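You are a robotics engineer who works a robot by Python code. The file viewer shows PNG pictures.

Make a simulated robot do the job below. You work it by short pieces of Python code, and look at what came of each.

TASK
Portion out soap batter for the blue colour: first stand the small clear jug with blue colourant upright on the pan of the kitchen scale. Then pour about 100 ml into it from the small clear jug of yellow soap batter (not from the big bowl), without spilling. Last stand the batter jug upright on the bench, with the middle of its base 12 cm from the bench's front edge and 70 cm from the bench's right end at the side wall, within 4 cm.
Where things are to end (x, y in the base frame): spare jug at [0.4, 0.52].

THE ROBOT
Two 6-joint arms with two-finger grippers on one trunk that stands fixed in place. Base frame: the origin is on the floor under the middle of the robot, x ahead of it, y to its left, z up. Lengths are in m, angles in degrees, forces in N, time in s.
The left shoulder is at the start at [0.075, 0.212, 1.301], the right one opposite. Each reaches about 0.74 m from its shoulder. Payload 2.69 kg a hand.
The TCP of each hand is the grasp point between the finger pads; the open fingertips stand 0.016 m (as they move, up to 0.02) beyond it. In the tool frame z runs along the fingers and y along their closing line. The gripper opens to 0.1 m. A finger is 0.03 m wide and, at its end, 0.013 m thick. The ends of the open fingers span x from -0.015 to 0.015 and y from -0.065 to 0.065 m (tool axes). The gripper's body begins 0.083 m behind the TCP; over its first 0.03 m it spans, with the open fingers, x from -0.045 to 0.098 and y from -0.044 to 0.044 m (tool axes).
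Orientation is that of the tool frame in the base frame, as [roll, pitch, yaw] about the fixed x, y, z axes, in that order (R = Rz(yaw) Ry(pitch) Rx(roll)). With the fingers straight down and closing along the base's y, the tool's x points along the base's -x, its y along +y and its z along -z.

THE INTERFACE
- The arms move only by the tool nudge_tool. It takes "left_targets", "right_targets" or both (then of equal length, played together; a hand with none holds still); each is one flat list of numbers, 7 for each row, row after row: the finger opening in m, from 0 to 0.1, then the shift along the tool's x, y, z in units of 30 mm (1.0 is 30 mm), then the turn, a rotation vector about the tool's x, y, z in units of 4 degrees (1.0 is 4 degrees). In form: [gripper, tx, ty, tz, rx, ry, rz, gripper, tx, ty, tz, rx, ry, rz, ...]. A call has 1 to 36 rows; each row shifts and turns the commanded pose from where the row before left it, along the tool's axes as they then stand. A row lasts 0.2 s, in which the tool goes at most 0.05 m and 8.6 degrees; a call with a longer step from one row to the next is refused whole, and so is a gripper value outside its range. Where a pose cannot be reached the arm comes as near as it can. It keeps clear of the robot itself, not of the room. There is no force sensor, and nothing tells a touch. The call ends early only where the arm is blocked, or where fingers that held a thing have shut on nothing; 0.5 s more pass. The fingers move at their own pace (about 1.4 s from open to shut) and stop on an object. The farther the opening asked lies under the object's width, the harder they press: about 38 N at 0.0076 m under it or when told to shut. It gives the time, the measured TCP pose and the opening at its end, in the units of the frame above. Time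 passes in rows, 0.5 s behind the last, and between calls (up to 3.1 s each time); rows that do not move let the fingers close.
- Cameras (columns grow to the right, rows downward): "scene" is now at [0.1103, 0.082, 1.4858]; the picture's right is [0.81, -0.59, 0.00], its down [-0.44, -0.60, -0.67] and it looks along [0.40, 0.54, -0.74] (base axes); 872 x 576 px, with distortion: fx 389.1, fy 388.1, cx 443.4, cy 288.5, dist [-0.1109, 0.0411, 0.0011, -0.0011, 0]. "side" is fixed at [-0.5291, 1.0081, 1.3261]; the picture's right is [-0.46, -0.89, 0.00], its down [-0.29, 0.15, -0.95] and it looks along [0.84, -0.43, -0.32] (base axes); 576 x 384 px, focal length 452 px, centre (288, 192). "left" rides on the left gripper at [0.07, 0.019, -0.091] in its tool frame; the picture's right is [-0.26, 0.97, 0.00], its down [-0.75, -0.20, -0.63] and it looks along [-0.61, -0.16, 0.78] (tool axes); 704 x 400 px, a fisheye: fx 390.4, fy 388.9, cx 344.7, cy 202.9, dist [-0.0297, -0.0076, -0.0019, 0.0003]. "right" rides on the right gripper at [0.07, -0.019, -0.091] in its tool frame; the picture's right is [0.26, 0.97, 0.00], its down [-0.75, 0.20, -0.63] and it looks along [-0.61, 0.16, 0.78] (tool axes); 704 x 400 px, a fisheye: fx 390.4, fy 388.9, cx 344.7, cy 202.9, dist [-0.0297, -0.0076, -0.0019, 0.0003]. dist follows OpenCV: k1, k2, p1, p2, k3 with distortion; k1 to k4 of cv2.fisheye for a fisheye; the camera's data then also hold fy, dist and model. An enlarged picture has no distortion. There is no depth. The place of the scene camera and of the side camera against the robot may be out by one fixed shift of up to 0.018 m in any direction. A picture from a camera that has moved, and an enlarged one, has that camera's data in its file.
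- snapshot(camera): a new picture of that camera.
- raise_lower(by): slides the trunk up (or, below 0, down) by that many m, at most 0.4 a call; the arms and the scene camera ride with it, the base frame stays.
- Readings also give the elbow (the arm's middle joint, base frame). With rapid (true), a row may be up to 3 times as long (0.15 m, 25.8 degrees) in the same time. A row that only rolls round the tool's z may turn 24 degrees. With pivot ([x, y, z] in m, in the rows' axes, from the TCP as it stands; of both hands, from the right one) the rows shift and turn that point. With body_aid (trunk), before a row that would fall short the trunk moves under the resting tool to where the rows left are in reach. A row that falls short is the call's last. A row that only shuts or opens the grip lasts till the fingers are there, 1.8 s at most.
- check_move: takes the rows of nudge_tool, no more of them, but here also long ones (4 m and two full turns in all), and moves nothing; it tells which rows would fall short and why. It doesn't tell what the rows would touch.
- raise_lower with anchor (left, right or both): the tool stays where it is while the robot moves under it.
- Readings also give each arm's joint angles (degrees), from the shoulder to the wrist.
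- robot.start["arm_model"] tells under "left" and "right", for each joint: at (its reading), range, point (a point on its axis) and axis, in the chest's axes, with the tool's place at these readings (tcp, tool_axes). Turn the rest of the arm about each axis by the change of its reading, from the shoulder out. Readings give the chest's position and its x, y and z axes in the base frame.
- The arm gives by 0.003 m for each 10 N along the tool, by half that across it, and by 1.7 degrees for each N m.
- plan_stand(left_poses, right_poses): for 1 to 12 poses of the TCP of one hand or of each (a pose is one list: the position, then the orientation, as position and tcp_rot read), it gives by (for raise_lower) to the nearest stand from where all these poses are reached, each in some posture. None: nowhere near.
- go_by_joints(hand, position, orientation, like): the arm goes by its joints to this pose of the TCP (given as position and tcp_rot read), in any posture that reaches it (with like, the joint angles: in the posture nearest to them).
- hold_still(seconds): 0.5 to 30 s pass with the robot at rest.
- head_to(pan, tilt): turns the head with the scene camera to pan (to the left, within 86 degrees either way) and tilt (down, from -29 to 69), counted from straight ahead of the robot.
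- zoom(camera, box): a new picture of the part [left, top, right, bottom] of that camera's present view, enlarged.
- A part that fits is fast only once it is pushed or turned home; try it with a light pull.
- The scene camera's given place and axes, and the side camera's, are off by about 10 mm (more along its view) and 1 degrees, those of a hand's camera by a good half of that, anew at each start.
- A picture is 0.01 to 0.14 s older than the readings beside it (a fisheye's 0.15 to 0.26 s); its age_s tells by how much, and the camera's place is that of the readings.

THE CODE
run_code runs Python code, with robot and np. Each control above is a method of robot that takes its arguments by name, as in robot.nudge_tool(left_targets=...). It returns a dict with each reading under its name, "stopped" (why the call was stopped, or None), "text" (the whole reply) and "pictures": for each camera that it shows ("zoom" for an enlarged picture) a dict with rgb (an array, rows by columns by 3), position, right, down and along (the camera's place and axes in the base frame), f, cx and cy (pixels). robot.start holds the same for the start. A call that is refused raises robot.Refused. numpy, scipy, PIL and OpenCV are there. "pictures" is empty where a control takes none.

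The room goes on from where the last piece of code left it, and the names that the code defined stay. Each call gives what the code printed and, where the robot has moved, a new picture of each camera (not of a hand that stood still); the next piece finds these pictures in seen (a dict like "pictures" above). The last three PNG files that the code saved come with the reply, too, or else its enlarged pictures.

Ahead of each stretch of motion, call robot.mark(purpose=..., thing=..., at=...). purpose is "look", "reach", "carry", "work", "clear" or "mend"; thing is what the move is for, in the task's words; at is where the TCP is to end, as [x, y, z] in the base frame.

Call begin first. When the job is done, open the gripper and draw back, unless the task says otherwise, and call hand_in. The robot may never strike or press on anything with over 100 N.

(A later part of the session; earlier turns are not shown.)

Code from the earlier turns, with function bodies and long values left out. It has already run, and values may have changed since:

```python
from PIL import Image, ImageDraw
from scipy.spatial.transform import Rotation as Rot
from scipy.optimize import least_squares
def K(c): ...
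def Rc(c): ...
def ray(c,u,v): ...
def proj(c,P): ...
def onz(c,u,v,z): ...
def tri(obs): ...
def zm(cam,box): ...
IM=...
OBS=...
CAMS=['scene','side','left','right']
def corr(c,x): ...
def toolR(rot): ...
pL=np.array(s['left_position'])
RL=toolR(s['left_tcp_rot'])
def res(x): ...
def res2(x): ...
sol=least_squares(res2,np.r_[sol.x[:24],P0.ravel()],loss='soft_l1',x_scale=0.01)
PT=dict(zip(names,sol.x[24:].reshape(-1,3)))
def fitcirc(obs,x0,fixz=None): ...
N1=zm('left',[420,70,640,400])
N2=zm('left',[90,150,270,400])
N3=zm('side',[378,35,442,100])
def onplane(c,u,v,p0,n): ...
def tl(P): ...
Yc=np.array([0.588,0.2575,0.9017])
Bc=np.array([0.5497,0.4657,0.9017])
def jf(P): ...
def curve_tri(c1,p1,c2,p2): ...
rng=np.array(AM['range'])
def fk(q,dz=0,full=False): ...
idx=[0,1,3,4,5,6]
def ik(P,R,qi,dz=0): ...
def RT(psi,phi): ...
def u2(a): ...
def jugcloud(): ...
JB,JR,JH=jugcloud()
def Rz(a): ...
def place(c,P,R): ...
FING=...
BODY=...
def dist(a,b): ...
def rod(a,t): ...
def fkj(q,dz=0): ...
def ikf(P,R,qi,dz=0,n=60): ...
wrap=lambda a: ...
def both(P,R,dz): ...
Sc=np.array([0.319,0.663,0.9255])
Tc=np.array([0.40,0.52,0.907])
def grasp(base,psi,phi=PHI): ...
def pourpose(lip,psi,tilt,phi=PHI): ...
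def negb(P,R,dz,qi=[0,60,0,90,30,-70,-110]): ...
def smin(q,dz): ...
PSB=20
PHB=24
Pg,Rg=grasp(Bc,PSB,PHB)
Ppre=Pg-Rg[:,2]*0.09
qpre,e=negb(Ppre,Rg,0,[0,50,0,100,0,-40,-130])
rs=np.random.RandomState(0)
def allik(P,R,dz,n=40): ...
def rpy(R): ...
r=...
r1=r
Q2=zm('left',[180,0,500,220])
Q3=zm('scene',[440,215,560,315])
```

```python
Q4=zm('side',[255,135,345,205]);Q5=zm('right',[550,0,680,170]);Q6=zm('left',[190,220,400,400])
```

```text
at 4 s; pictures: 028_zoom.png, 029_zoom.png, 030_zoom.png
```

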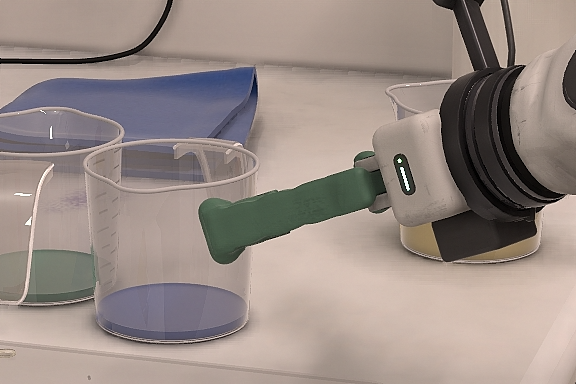

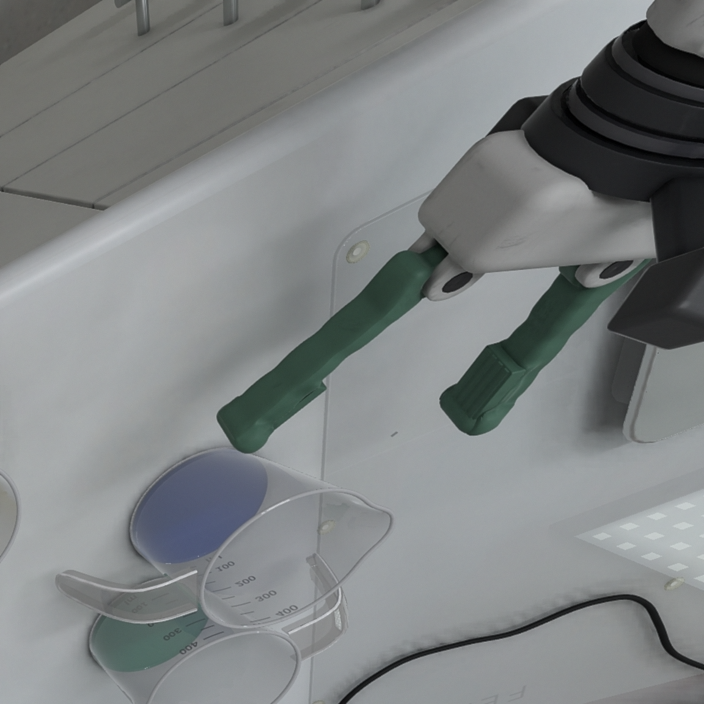

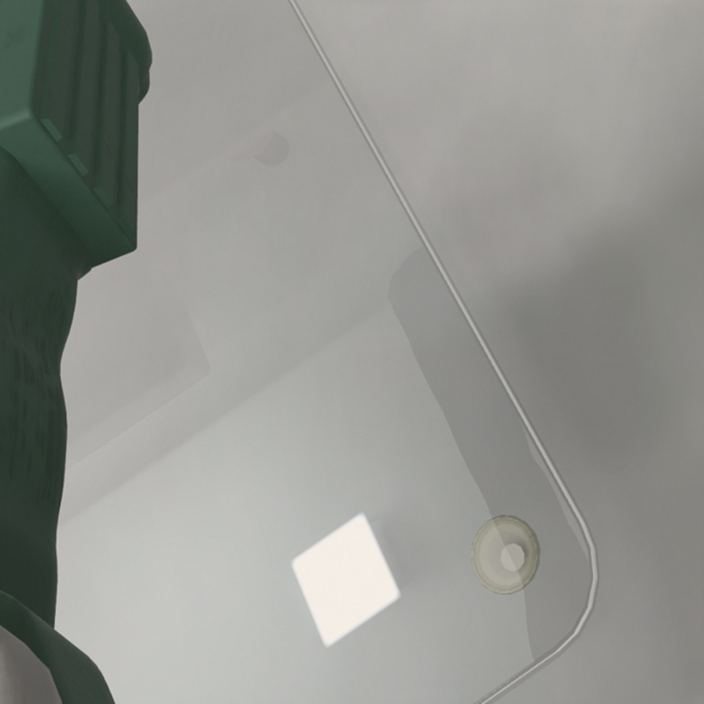

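```python
def pose(r): return np.array(r['left_position']),toolR(r['left_tcp_rot'])
IM.update({'Q2':('left',Q2),'Q3':('scene',Q3),'Q4':('side',Q4),'Q5':('right',Q5),'Q6':('left',Q6),'N1':('left',N1),'N2':('left',N2),'N3':('side',N3)})
OBS['foot1']+=[('Q6',505,554),('Q5',357,252)]
OBS['foot2']+=[('Q2',121,430),('Q3',274,199)]
OBS['battF']+=[('Q3',641,215),('Q5',196,572)]
OBS['gattF']+=[('Q2',190,117),('Q3',495,50),('Q4',53,164)]
OBS['speck']+=[('Q5',394,434),('Q4',89,378)]
POSE={k:(pL,RL) for k in('N1','N2','N3','G')};POSE.update({k:pose(r1) for k in('Q2','Q3','Q4','Q5','Q6')})
TO=[('piv',1,1,'Q5',457,282),('piv',1,-1,'Q5',616,269),('piv',1,1,'N1',273,610),('piv',1,1,'N3',261,99),('piv',1,-1,'N3',394,96),
('pad',1,-1,'N2',435,223),('pad',-1,-1,'N2',513,323),('pad',1,1,'N1',206,231),('pad',-1,1,'N1',206,323),('pad',1,-1,'N3',398,241),('pad',-1,-1,'N3',360,239),('pad',1,1,'N3',222,251),
('pad',1,-1,'Q5',513,372),('pad',-1,-1,'Q5',487,347),('pad',1,1,'Q5',326,389),('pad',1,1,'G',664,143)]
names=list(OBS);P0=np.array([PT[n] for n in names])
def res3(x,show=False):
    g={'piv':x[-6:-3],'pad':x[-3:]};x=x[:-6];r=list(res2(x));cx={c:x[6*i:6*i+6] for i,c in enumerate(CAMS)}
    for n,sx,sy,i,u,v in TO:
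        c=corr(IM[i][1],cx[IM[i][0]]);p,R=POSE[i];P=p+R@(g[n]*[sx,sy,1]);e=(proj(c,P)[0]-[u,v])/c['f']*np.linalg.norm(P-c['position'])
        if show: print(n,sx,sy,i,e*1000)
        r+=list(e/0.0007)
    return np.array(r)
sol3=least_squares(res3,np.r_[sol.x[:24],P0.ravel(),.019,.031,-.076,.014,.043,-.023],loss='soft_l1',x_scale=0.01)
print(sol3.cost,sol3.x[-6:]);res3(sol3.x,True)
CX={c:sol3.x[6*i:6*i+6] for i,c in enumerate(CAMS)}
for c in CAMS: print(c,CX[c][:3],np.degrees(CX[c][3:]))
PTo=PT;PT=dict(zip(names,sol3.x[24:-6].reshape(-1,3)))
CC={k:corr(v[1],CX[v[0]]) for k,v in IM.items()}
for n in names: print(n,PT[n],PT[n]-PTo[n],[(i,np.round(proj(CC[i],PT[n])[0]-[u,v],1).tolist()) for i,u,v in OBS[n] if i[0]=='Q'])
print('brim',fitcirc([(CC['D'],[(320,191),(380,181),(450,194),(505,231),(523,275),(500,322),(430,346),(370,340),(320,320)]),(CC['E'],[(448,125),(400,150),(360,155),(340,100),(400,103),(280,106),(246,126)]),(CC['F'],[(258,400),(280,335),(350,277),(430,247),(290,445),(370,440),(430,408)]),(CC['Q2'],[(200,134),(300,83),(390,70),(470,95),(503,160),(470,240),(400,297),(300,339)])],[0.55,0.466,0.985,0.044]))
def overlay(c,clouds,fn):
    im=Image.fromarray(c['rgb']).convert('RGB');d=ImageDraw.Draw(im)
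    for P,col in clouds:
        for u,v in proj(c,P): d.ellipse([u-1,v-1,u+1,v+1],fill=col)
    im.save(fn)
JO=np.r_[JB[:90:2],JR[::2],JH[::27],JH[8::27]]
overlay(CC['Q2'],[(place(JO,Bc,Rz(132.7)),'red')],'o1.png')
```

```text
29.68556958396081 [ 0.0117  0.032  -0.0752  0.0102  0.0431 -0.0216]
piv 1 1 Q5 [-0.0379  0.4576]
piv 1 -1 Q5 [ 0.1193 -0.6524]
piv 1 1 N1 [-0.2859 -0.1619]
piv 1 1 N3 [0.0471 0.0064]
piv 1 -1 N3 [-0.0764  0.0489]
pad 1 -1 N2 [-0.194  -0.0569]
pad -1 -1 N2 [-0.6833 -0.1174]
pad 1 1 N1 [0.1136 0.5613]
pad -1 1 N1 [0.1642 0.3114]
pad 1 -1 N3 [0.0808 0.478 ]
pad -1 -1 N3 [ 0.1383 -0.4462]
pad 1 1 N3 [0.1383 0.2194]
pad 1 -1 Q5 [-1.165   0.7966]
pad -1 -1 Q5 [ 0.1203 -1.422 ]
pad 1 1 Q5 [-0.0366 -0.2024]
pad 1 1 G [ 0.1579 -0.0379]
scene [-0.0055  0.0093  0.0307] [ 0.2956 -0.0303 -0.4395]
side [ 0.0049  0.0041 -0.0207] [-0.41    0.0917 -0.0049]
left [ 0.0006  0.0021 -0.0023] [ 0.176  -0.0848 -0.5581]
right [ 0.0009 -0.0003  0.0119] [-0.2045  0.2197  0.0244]
tare [0.2914 0.5631 0.9228] [-0.0003  0.0045 -0.0047] []
dBR [0.2821 0.591  0.9205] [-0.0006  0.0048 -0.0046] []
dFR [0.2651 0.5729 0.9208] [-0.0007  0.0045 -0.0046] []
dFL [0.2223 0.6152 0.9213] [-0.0013  0.0048 -0.0045] []
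dBL [0.2397 0.6318 0.921 ] [-0.0012  0.0051 -0.0045] []
foot1 [0.4054 0.4448 0.8975] [ 0.0007  0.0045 -0.0052] [('Q6', [0.4, -0.1]), ('Q5', [0.2, 0.1])]
foot2 [0.5389 0.57   0.8975] [ 0.0013  0.0059 -0.0052] [('Q2', [-0.5, 0.3]), ('Q3', [0.8, -0.1])]
speck [0.4779 0.5522 0.9019] [ 0.0009  0.0054 -0.005 ] [('Q5', [-0.6, 0.0]), ('Q4', [-0.5, -0.4])]
purple [0.7685 0.42   0.8993] [ 0.0043  0.0061 -0.0065] []
roll [0.8149 0.066  1.1261] [ 0.0037  0.0029 -0.0037] []
ytip [0.5102 0.2087 0.9176] [ 0.0026  0.0027 -0.005 ] []
yattL [0.545  0.2486 0.9763] [ 0.0026  0.0029 -0.0044] []
yattR [0.5619 0.2242 0.976 ] [ 0.0027  0.0028 -0.0043] []
battF [0.571  0.428  0.9763] [ 0.002   0.0042 -0.0043] [('Q3', [-0.4, -0.5]), ('Q5', [-0.8, -0.7])]
Hx [0.363  0.7414 0.9209] [-0.0008  0.0067 -0.0046] []
rx [0.3892 0.7156 0.9209] [-0.0004  0.0064 -0.0045] []
plug [1.0602 0.2186 0.9922] [ 0.0076  0.0062 -0.007 ] []
foot3 [0.5087 0.8538 0.8977] [-0.0002  0.0088 -0.0052] []
speck2 [0.4865 0.9449 0.902 ] [-0.0008  0.0098 -0.005 ] []
gattF [0.5913 0.5196 0.9761] [ 0.0019  0.0055 -0.0042] [('Q2', [1.3, 0.0]), ('Q3', [-0.6, 0.3]), ('Q4', [-0.6, 0.5])]
brim (array([0.5521, 0.471 , 0.9807, 0.044 ]), array([ 0.1, -0.8, -1. , -1.3, -0.6,  2.6,  1.7, -0.4, -1.3,  2.9,  0.9,  1.5, -0.8,  0.4,  0.1, -0.7, -0.6,  4.5,  2.6,  2.4,  0.5,  0.4, -1.6,  2.4,  0.6,
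        0.7, -0.1, -1.8, -2.5, -4.1,  0.8]))
at 4 s; pictures: o1.png
```

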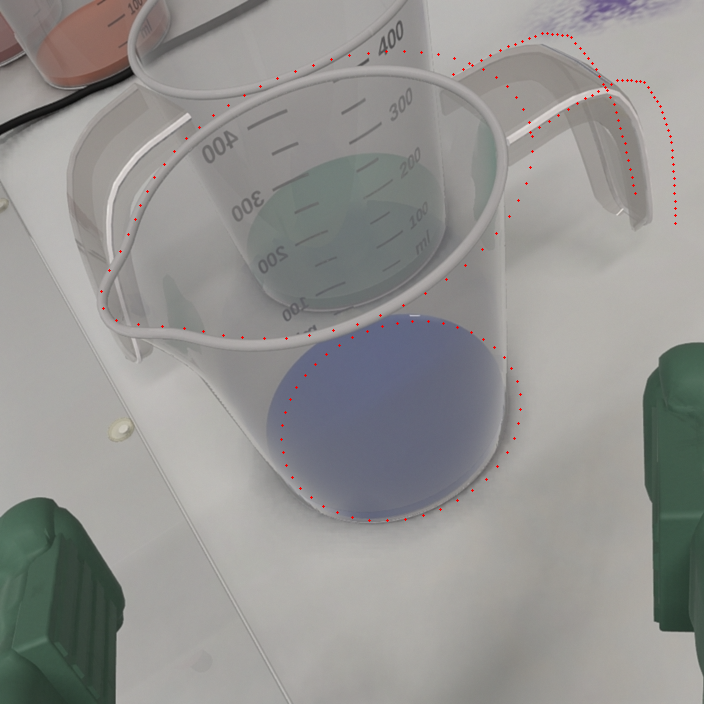

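```python
yr=fitcirc([(CC['A'],[(293,160),(310,207),(350,250),(404,279),(480,294),(545,277),(578,225),(565,175),(543,148),(310,115)]),(CC['B'],[(342,119),(300,136),(250,140),(200,135),(250,94),(300,99)]),(CC['C'],[(178,560),(200,487),(360,381),(440,396),(479,470),(460,550),(205,625)])],[0.59,0.26,0.99,0.044])[0]
bb=fitcirc([(CC['D'],[(275,465),(320,496),(380,507),(430,498),(465,465)]),(CC['E'],[(260,310),(290,329),(345,337),(400,331),(435,312)]),(CC['F'],[(152,305),(170,252),(220,205),(290,182)]),(CC['Q2'],[(320,513),(370,523),(430,511),(480,473)])],[0.55,0.47,0.9,0.04])[0]
gr=fitcirc([(CC['D'],[(376,110),(400,72),(470,53),(540,65),(400,162),(460,192),(520,198),(580,184)]),(CC['E'],[(96,95),(130,112),(190,117),(250,112),(291,92)]),(CC['F'],[(403,495),(380,458),(320,453),(250,478),(200,520),(260,611),(340,578),(385,535)])],[0.63,0.5,0.98,0.044])[0]
print(yr,bb,gr)
ZB=0.897
Bc=np.array([0.5519,0.4709,ZB]);Yc=np.array([yr[0],yr[1],ZB]);Gc=np.array([gr[0],gr[1],ZB])
d=(PT['yattL']+PT['yattR'])/2-Yc;d2=PT['ytip']-Yc;print(np.degrees(np.arctan2(d[1],d[0])),np.degrees(np.arctan2(d2[1],d2[0])))
print('spout',[(np.round(np.degrees(np.arctan2(*(onz(CC['Q2'],u,v,0.9807)-Bc)[1::-1])),1),np.round(np.hypot(*(onz(CC['Q2'],u,v,0.9807)-Bc)[:2]),4)) for u,v in[(135,225),(122,258),(106,290),(105,312),(118,327),(160,333),(230,344)]])
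GRN=place(np.r_[JB,JR,JH],Gc,Rz(146.2-180));BH=place(JH,Bc,Rz(132.7));BR=place(JR,Bc,Rz(132.7));BB=place(JB,Bc,Rz(132.7));YEL=place(np.r_[JB,JR,JH],Yc,Rz(32.7))
overlay(CC['Q2'],[(place(JO,Bc,Rz(132.7)),'red'),(place(JO,Gc,Rz(146.2-180)),'lime')],'o1.png')
def rows_from(P,R,path):
    out=[]
    for g,p,Rn in path:
        out+=[float(g),*(R.T@(p-P)/0.03),*(np.degrees(Rot.from_matrix(R.T@Rn).as_rotvec())/4)];P,R=p,Rn
    return [float(round(v,5)) for v in out]
def ease(n): t=np.arange(1,n+1)/n;return t*t*(3-2*t)
def slerp(R0,R1,a): return R0@Rot.from_rotvec(Rot.from_matrix(R0.T@R1).as_rotvec()*a).as_matrix()
def maxstep(rows): a=np.array(rows).reshape(-1,7);return len(a),round(np.linalg.norm(a[:,1:4],axis=1).max()*.03,4),round(np.linalg.norm(a[:,4:],axis=1).max()*4,2)
GD=0.005
Pg,Rg=grasp(Bc,PSB,PHB);Pn,Rn=pose(r1)
path=[]
for a in ease(8):
    lat=(Pn-Pg)-Rg[:,2]*((Pn-Pg)@Rg[:,2]);b=min(1,a*2)
    path.append((0.1,Pg+Rg[:,2]*((Pn-Pg)@Rg[:,2])*(1-a)+lat*(1-b),slerp(Rn,Rg,b)))
for g,p,R in path:
    f=place(np.r_[FING,BODY],p,R);print('green %.3f handle %.3f rim %.3f body %.3f'%(dist(f,GRN),dist(f,BH),dist(f,BR),dist(f,BB)))
rw=rows_from(Pn,Rn,path);print(maxstep(rw));print(robot.check_move(left_targets=rw)['text'])
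```

```text
[0.591  0.2611 0.9805 0.0442] [0.5514 0.4708 0.8965 0.0394] [0.6359 0.5068 0.9804 0.0446]
-146.62646860269032 -147.03491670919652
spout [(np.float64(100.6), np.float64(0.0447)), (np.float64(114.2), np.float64(0.047)), (np.float64(124.5), np.float64(0.0519)), (np.float64(132.0), np.float64(0.0539)), (np.float64(139.5), np.float64(0.0532)), (np.float64(151.2), np.float64(0.0478)), (np.float64(173.6), np.float64(0.0447))]
green 0.104 handle 0.071 rim 0.039 body 0.041
green 0.093 handle 0.061 rim 0.029 body 0.034
green 0.078 handle 0.047 rim 0.019 body 0.025
green 0.061 handle 0.031 rim 0.015 body 0.018
green 0.044 handle 0.018 rim 0.014 body 0.012
green 0.029 handle 0.015 rim 0.013 body 0.008
green 0.018 handle 0.013 rim 0.013 body 0.005
green 0.015 handle 0.012 rim 0.013 body 0.004
(8, np.float64(0.0179), np.float64(0.08))
every row is in reach
at 4 s; pictures: scene, side, o1.png
```

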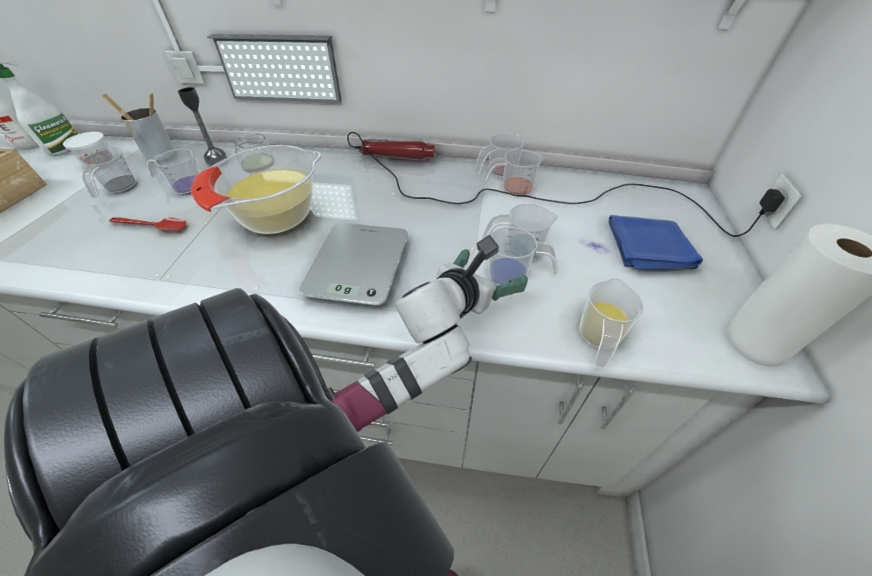

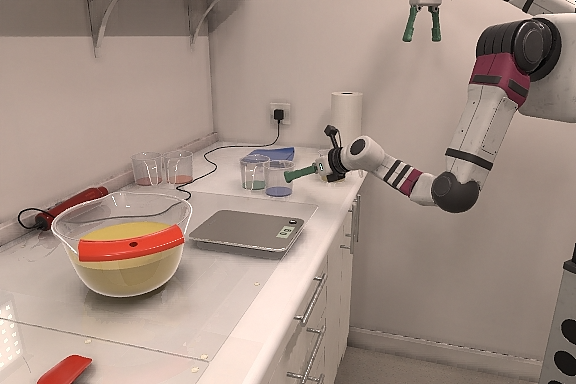

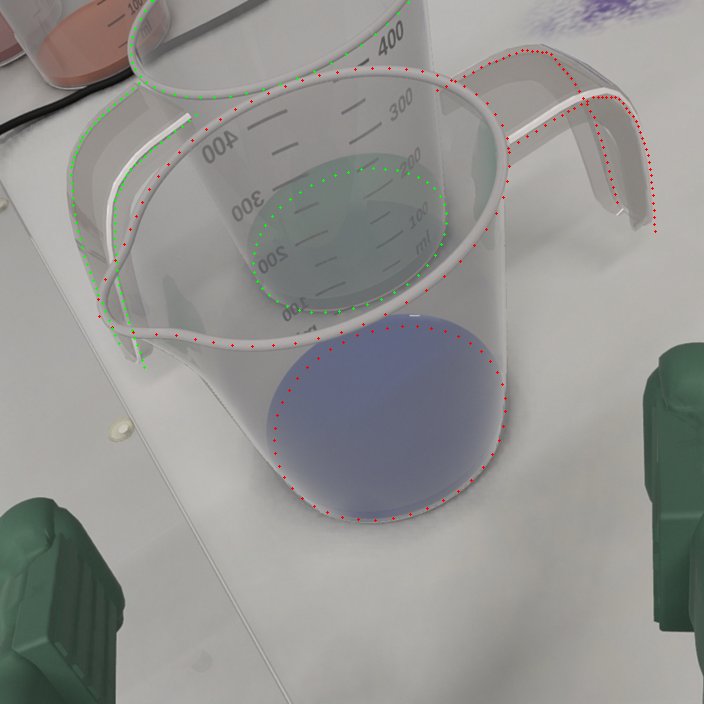

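```python
robot.mark(purpose='reach',thing='small clear jug with blue colourant',at=Pg.round(4).tolist())
r=robot.nudge_tool(left_targets=rw)
def show(r): print(r['stopped'],r['clock'],r['left_position'],r['left_tcp_rot'],r['left_gripper_width'],r['left_joint angles'],r['chest position'])
show(r);print(Pg,rpy(Rg))
def cz(cam,box): return corr(zm(cam,box),CX[cam])
v=cz('left',[120,0,600,400]);overlay(v,[(place(JO,Bc,Rz(132.7)),'red')],'o1.png')
v=cz('right',[550,50,690,200]);overlay(v,[(place(JO,Bc,Rz(132.7)),'red')],'o2.png')
```

```text
None 6.1 [0.5474, 0.4688, 0.9388] [179.6, -65.6, 20.2] 0.0998 [8.6, 24.6, 0.0, 72.1, -14.6, -21.6, -136.2] [0.0013, 0.0013, 1.3002]
[0.5476 0.4693 0.939 ] [180.0, -66.0, 20.0]
at 6 s; pictures: scene, left, side, o1.png, o2.png
```

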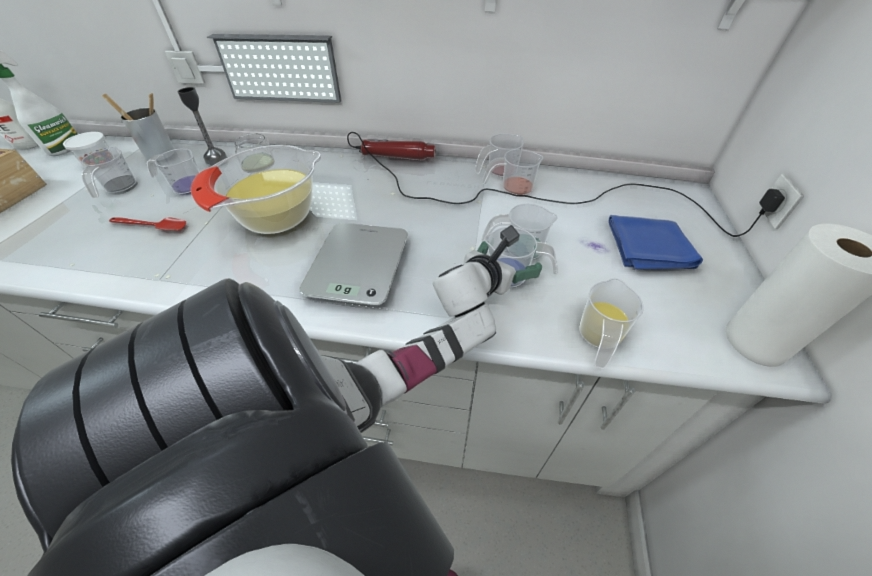

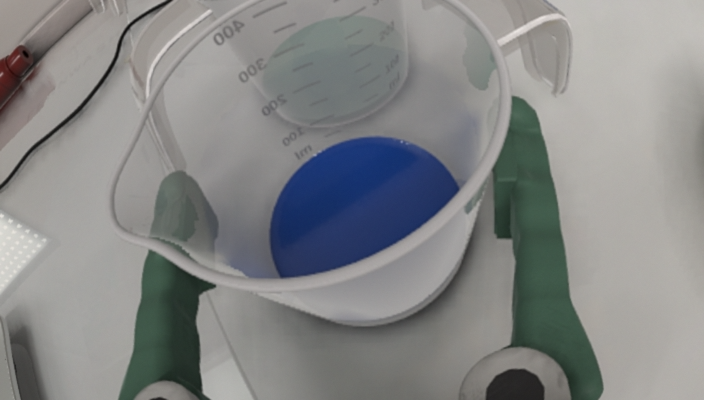

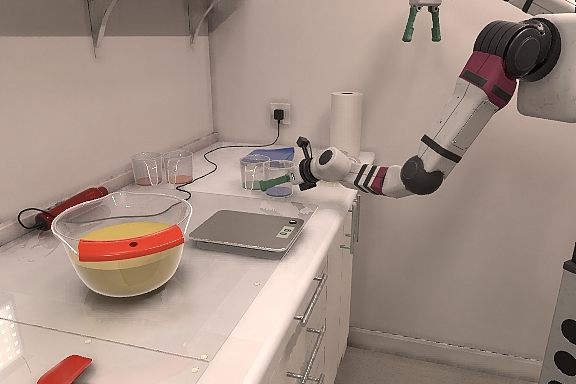

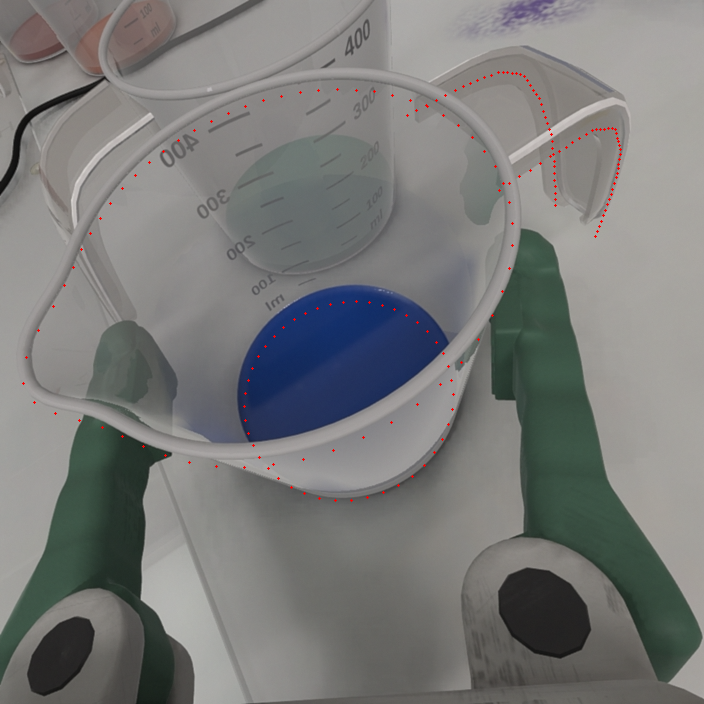

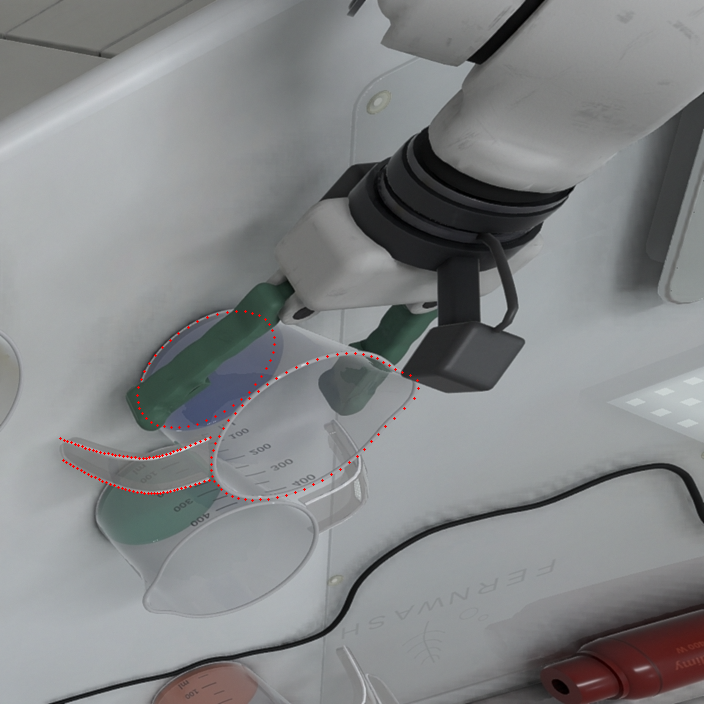

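```python
r2=r
r=robot.nudge_tool(left_targets=[0.076,0,0,0,0,0,0]*2);show(r);r3=r
VB0=cz('left',[120,0,600,400]);overlay(VB0,[(place(JO,Bc,Rz(132.7)),'red')],'o1.png')
v=cz('right',[550,50,690,200]);overlay(v,[(place(JO,Bc,Rz(132.7)),'red'),(place(JO,Gc,Rz(146.2-180)),'lime')],'o2.png')
v=cz('side',[232,135,322,205]);overlay(v,[(place(JO,Bc,Rz(132.7)),'red')],'o3.png')
zs=PT['Hx'][2]
ed=np.array([onz(CC['I'],u,v,zs)[:2] for u,v in [(95,335),(380,12),(455,10),(600,260),(590,305),(300,528),(250,530),(85,385)]]);print(ed,ed.mean(0),zs)
```

```text
None 7.4 [0.5476, 0.4689, 0.9387] [179.6, -65.8, 20.2] 0.0896 [8.6, 24.6, 0.0, 72.0, -14.7, -21.5, -136.1] [0.0014, 0.0012, 1.3002]
[[0.2831 0.5379]
 [0.185  0.6323]
 [0.1925 0.6631]
 [0.3126 0.784 ]
 [0.3348 0.7926]
 [0.4371 0.693 ]
 [0.4304 0.6612]
 [0.3086 0.5374]] [0.3105 0.6627] 0.9209144499743807
at 7 s; pictures: scene, left, side, o1.png, o2.png, o3.png
```

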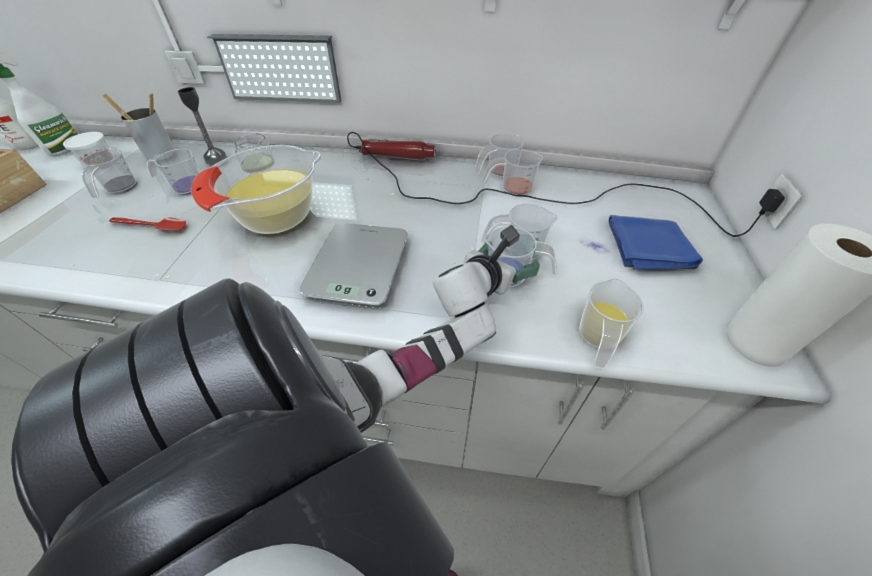

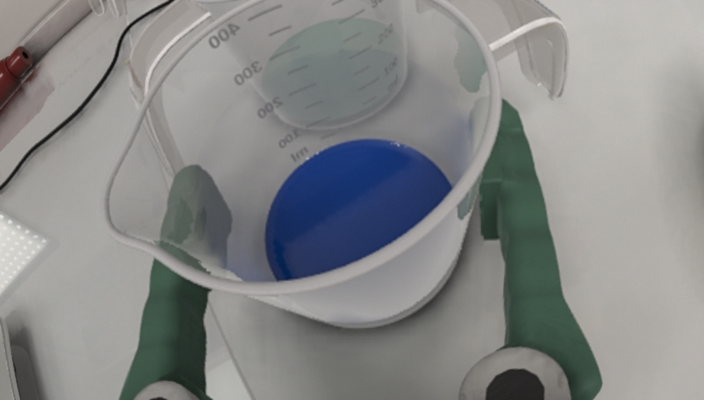

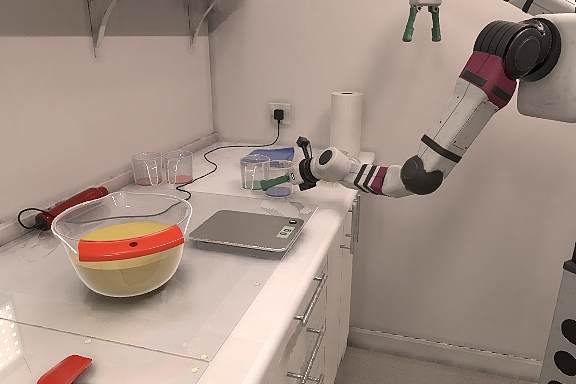

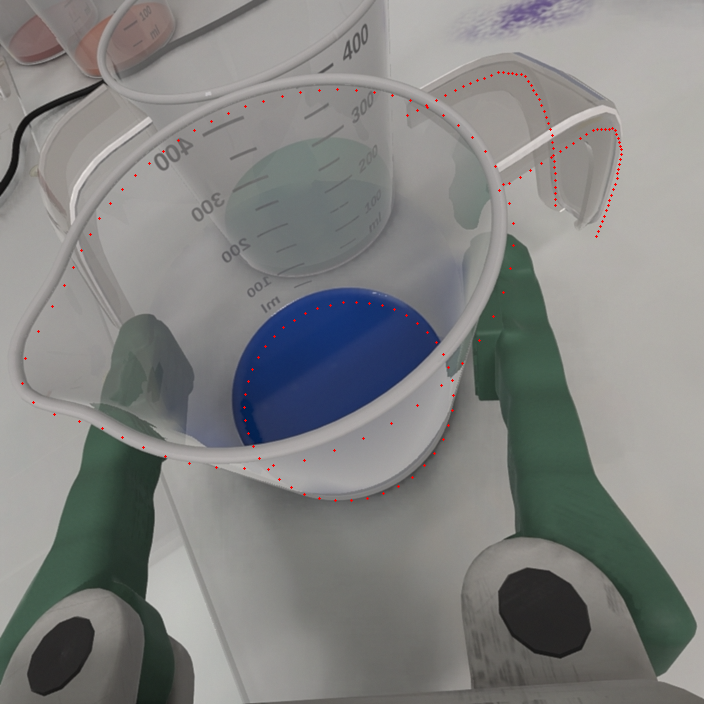

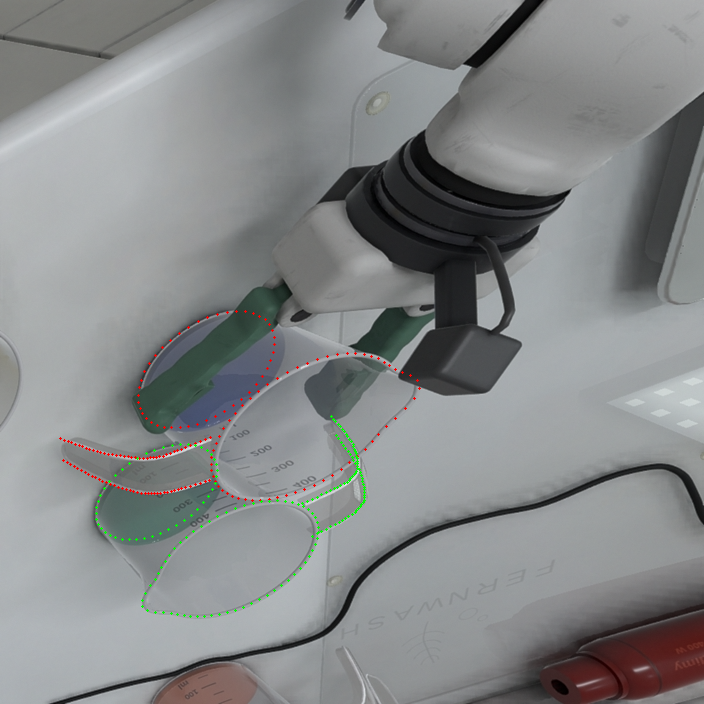

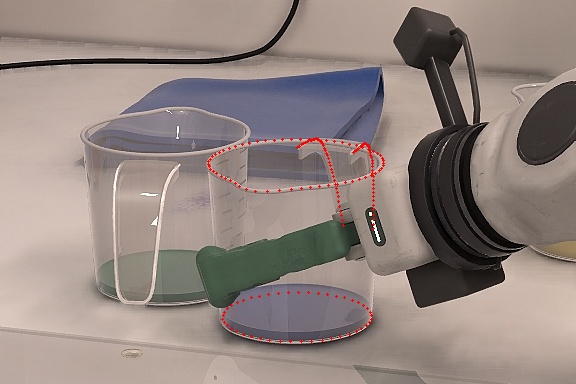

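```python
Pn,Rn=pose(r3)
for y in(-0.025,-0.01):
    print([ (Rn.T@(onplane(v,a,b,Pn+Rn@[0,y,0],Rn[:,1])-Pn)).round(3) for a,b in[(420,306),(503,284),(410,270)]])
from scipy.interpolate import CubicSpline,PchipInterpolator
def bez(ctrl,t):
    c=np.array(ctrl,float)
    while len(c)>1: c=c[:-1]*(1-t)+c[1:]*t
    return c[0]
Sc=np.array([0.316,0.668,0.921])
relP=Rn.T@(Bc-Pn);relR=Rn.T@Rz(132.7)
DPS=50
def tool_for(base,dpsi): R=Rz(dpsi)@Rn;return base-R@relP,R
ctrl=[[*Bc,0],[*(Bc+[0,0,0.06]-u2(20)*0.02),0],[*(Bc+[0,0,0.075]-u2(10)*0.10),8],[0.37,0.58,0.985,40],[*(Sc+[0,0,0.06]),DPS],[*(Sc+[0,0,0.012]),DPS]]
path=[];q=np.array(r3['left_joint angles'])
for a in ease(18):
    c=bez(ctrl,a);p,R=tool_for(c[:3],c[3]);path.append((0.076,p,R));q,e=ikf(p,R,q)
    j=place(np.r_[JB,JR,JH],c[:3],Rz(132.7+c[3]));f=place(np.r_[FING,BODY],p,R)
    print(c.round(3),q[idx].round(0),'jug-green %.3f hand-green %.3f'%(dist(j,GRN),dist(f,GRN)))
rw=rows_from(Pn,Rn,path);print(maxstep(rw));print(robot.check_move(left_targets=rw)['text'])
```

```text
[array([-0.046, -0.025, -0.091]), array([-0.046, -0.025, -0.147]), array([-0.028, -0.025, -0.092])]
[array([-0.047, -0.01 , -0.076]), array([-0.047, -0.01 , -0.133]), array([-0.028, -0.01 , -0.077])]
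[0.551 0.471 0.9   0.006] [   8.   25.   73.  -15.  -22. -136.] jug-green 0.004 hand-green 0.016
[0.548 0.47  0.907 0.1  ] [   7.   25.   76.  -13.  -24. -137.] jug-green 0.008 hand-green 0.020
[0.542 0.469 0.917 0.495] [   6.   25.   81.  -12.  -28. -138.] jug-green 0.014 hand-green 0.028
[0.531 0.468 0.928 1.521] [   4.   26.   86.  -12.  -31. -137.] jug-green 0.025 hand-green 0.041
[0.516 0.471 0.94  3.556] [   1.   27.   91.  -13.  -36. -135.] jug-green 0.039 hand-green 0.060
[0.496 0.477 0.951 6.905] [  -2.   28.   97.  -16.  -40. -131.] jug-green 0.052 hand-green 0.080
[ 0.472  0.49   0.96  11.669] [  -5.   29.  101.  -19.  -45. -125.] jug-green 0.059 hand-green 0.092
[ 0.445  0.51   0.967 17.653] [  -8.   32.  104.  -22.  -50. -118.] jug-green 0.065 hand-green 0.105
[ 0.417  0.535  0.972 24.375] [ -11.   35.  105.  -24.  -54. -111.] jug-green 0.069 hand-green 0.111
[ 0.391  0.564  0.974 31.165] [ -13.   39.  104.  -24.  -59. -104.] jug-green 0.084 hand-green 0.123
[ 0.367  0.594  0.973 37.335] [-15.  42. 102. -24. -61. -97.] jug-green 0.110 hand-green 0.142
[ 0.348  0.62   0.97  42.357] [-17.  45.  99. -23. -63. -92.] jug-green 0.135 hand-green 0.163
[ 0.334  0.641  0.964 45.976] [-17.  47.  96. -22. -62. -88.] jug-green 0.157 hand-green 0.181
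[ 0.324  0.655  0.957 48.236] [-17.  47.  92. -23. -61. -86.] jug-green 0.172 hand-green 0.193
[ 0.319  0.663  0.948 49.411] [-17.  47.  89. -23. -60. -84.] jug-green 0.180 hand-green 0.200
[ 0.317  0.667  0.941 49.878] [-16.  46.  87. -25. -58. -83.] jug-green 0.182 hand-green 0.202
[ 0.316  0.668  0.935 49.992] [-16.  45.  85. -25. -57. -83.] jug-green 0.182 hand-green 0.201
[ 0.316  0.668  0.933 50.   ] [-16.  45.  85. -26. -57. -83.] jug-green 0.181 hand-green 0.201
(18, np.float64(0.0387), np.float64(6.79))
every row is in reach
at 7 s; pictures: scene, side
```

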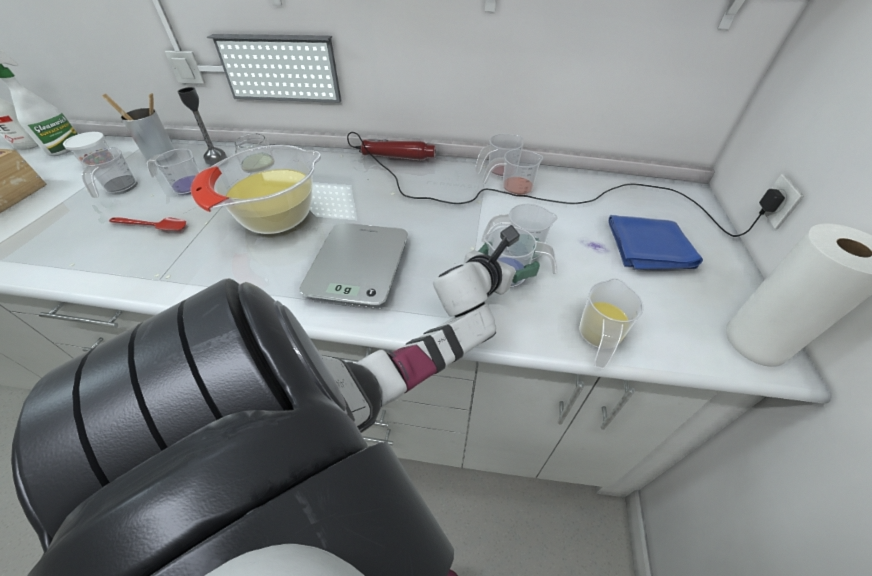

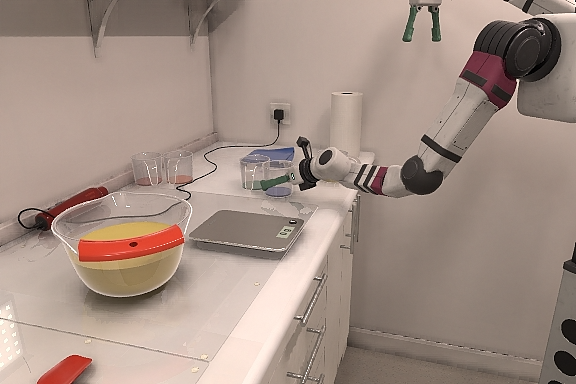

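```python
ctrl[-1]=[*(Sc+[0,0,0.007]),DPS]
path=[]
for a in ease(19):
    c=bez(ctrl,a);p,R=tool_for(c[:3],c[3]);path.append((0.076,p,R))
robot.mark(purpose='carry',thing='small clear jug with blue colourant',at=tool_for(Sc,DPS)[0].round(4).tolist())
r=robot.nudge_tool(left_targets=rows_from(Pn,Rn,path));show(r);r4=r;print(path[-1][1],rpy(path[-1][2]))
P4,R4=pose(r)
v=cz('left',[120,0,600,400]);overlay(v,[(place(JO,P4+R4@relP,R4@relR),'red')],'o1.png')
v=cz('scene',[295,180,425,310]);overlay(v,[(place(JO,P4+R4@relP,R4@relR),'red')],'o2.png')
v=cz('side',[195,160,335,260]);overlay(v,[(place(JO,P4+R4@relP,R4@relR)[::2],'red')],'o3.png')
```

```text
None 11.5 [0.3116, 0.6647, 0.9693] [179.0, -65.8, 70.7] 0.0896 [-15.5, 44.6, 0.0, 83.4, -26.8, -55.6, -81.9] [0.0014, 0.0014, 1.3002]
[0.3148 0.6634 0.9697] [179.6, -65.8, 70.2]
at 12 s; pictures: scene, left, side, o1.png, o2.png, o3.png
```

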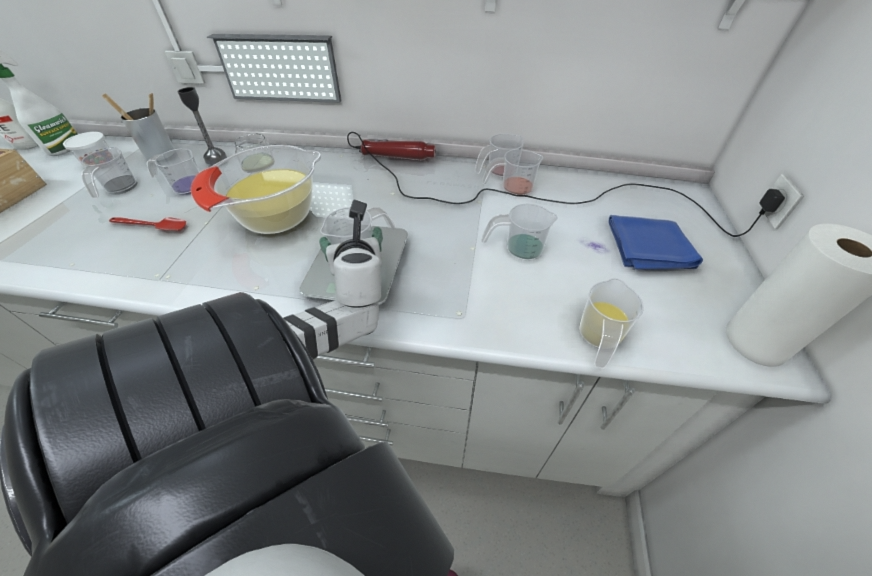

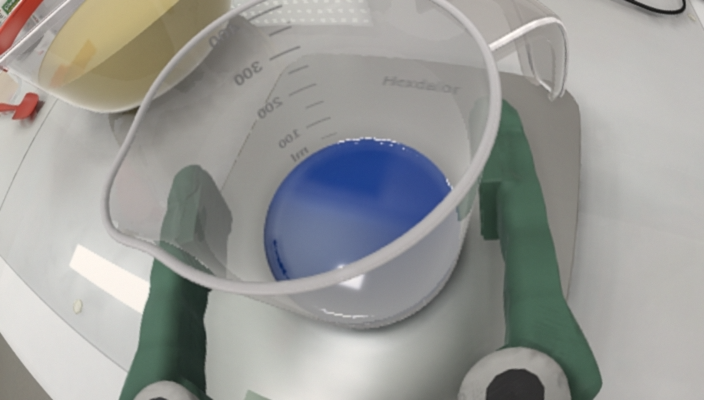

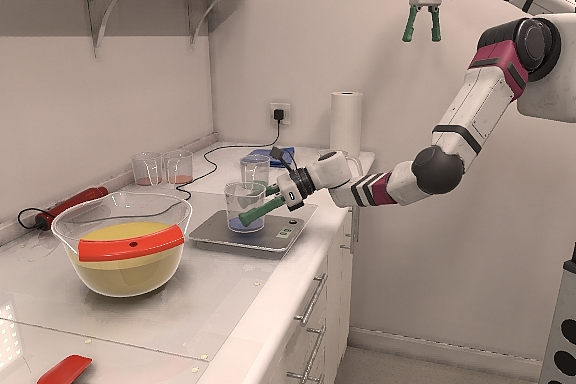

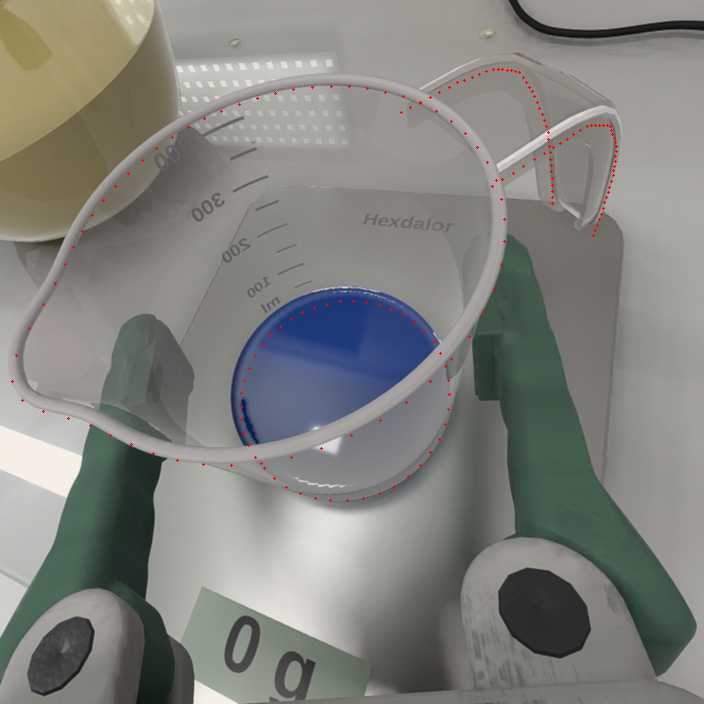

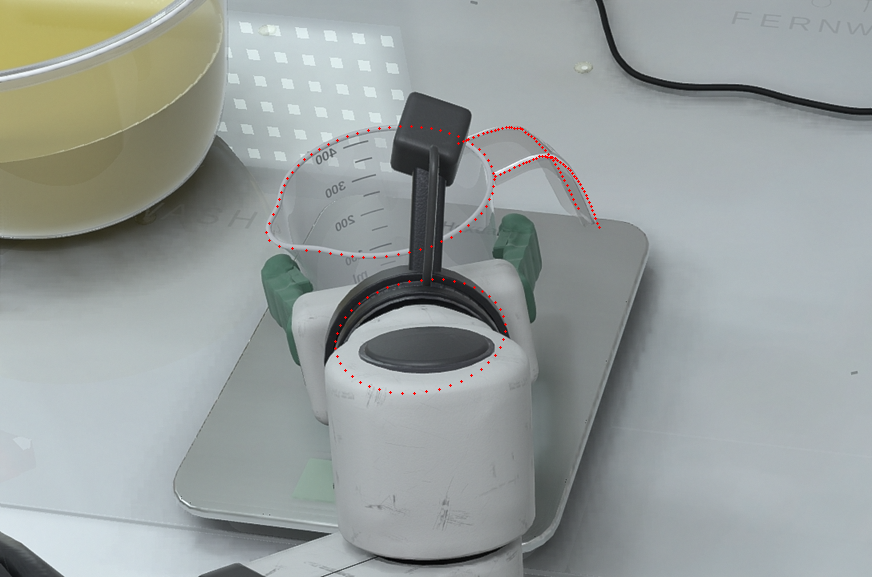

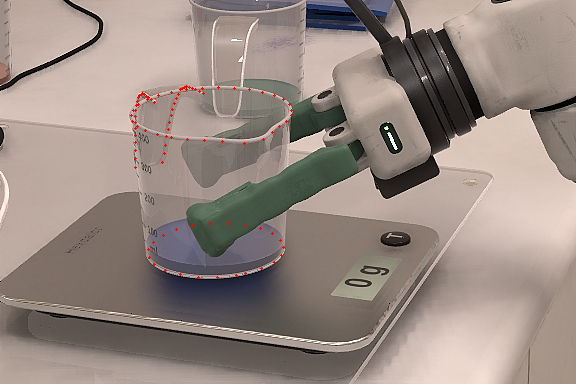

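```python
print(P4+R4@relP,(R4@relR)[:,2])
path=[(0.076,P4+np.array([0,0,-0.0072*a]),R4) for a in (0.45,0.8,1.0)]
r=robot.nudge_tool(left_targets=rows_from(P4,R4,path));show(r);r5=r
v=cz('side',[195,160,335,260]);v2=cz('left',[120,0,600,400])
```

```text
[0.313  0.6692 0.9276] [-0.004   0.0014  1.    ]
None 12.4 [0.3131, 0.6637, 0.9642] [179.2, -65.8, 70.6] 0.0896 [-15.0, 43.7, 0.0, 82.0, -27.9, -54.7, -81.5] [0.0014, 0.0013, 1.3003]
at 12 s; pictures: scene, left, side, 050_zoom.png, 051_zoom.png
```

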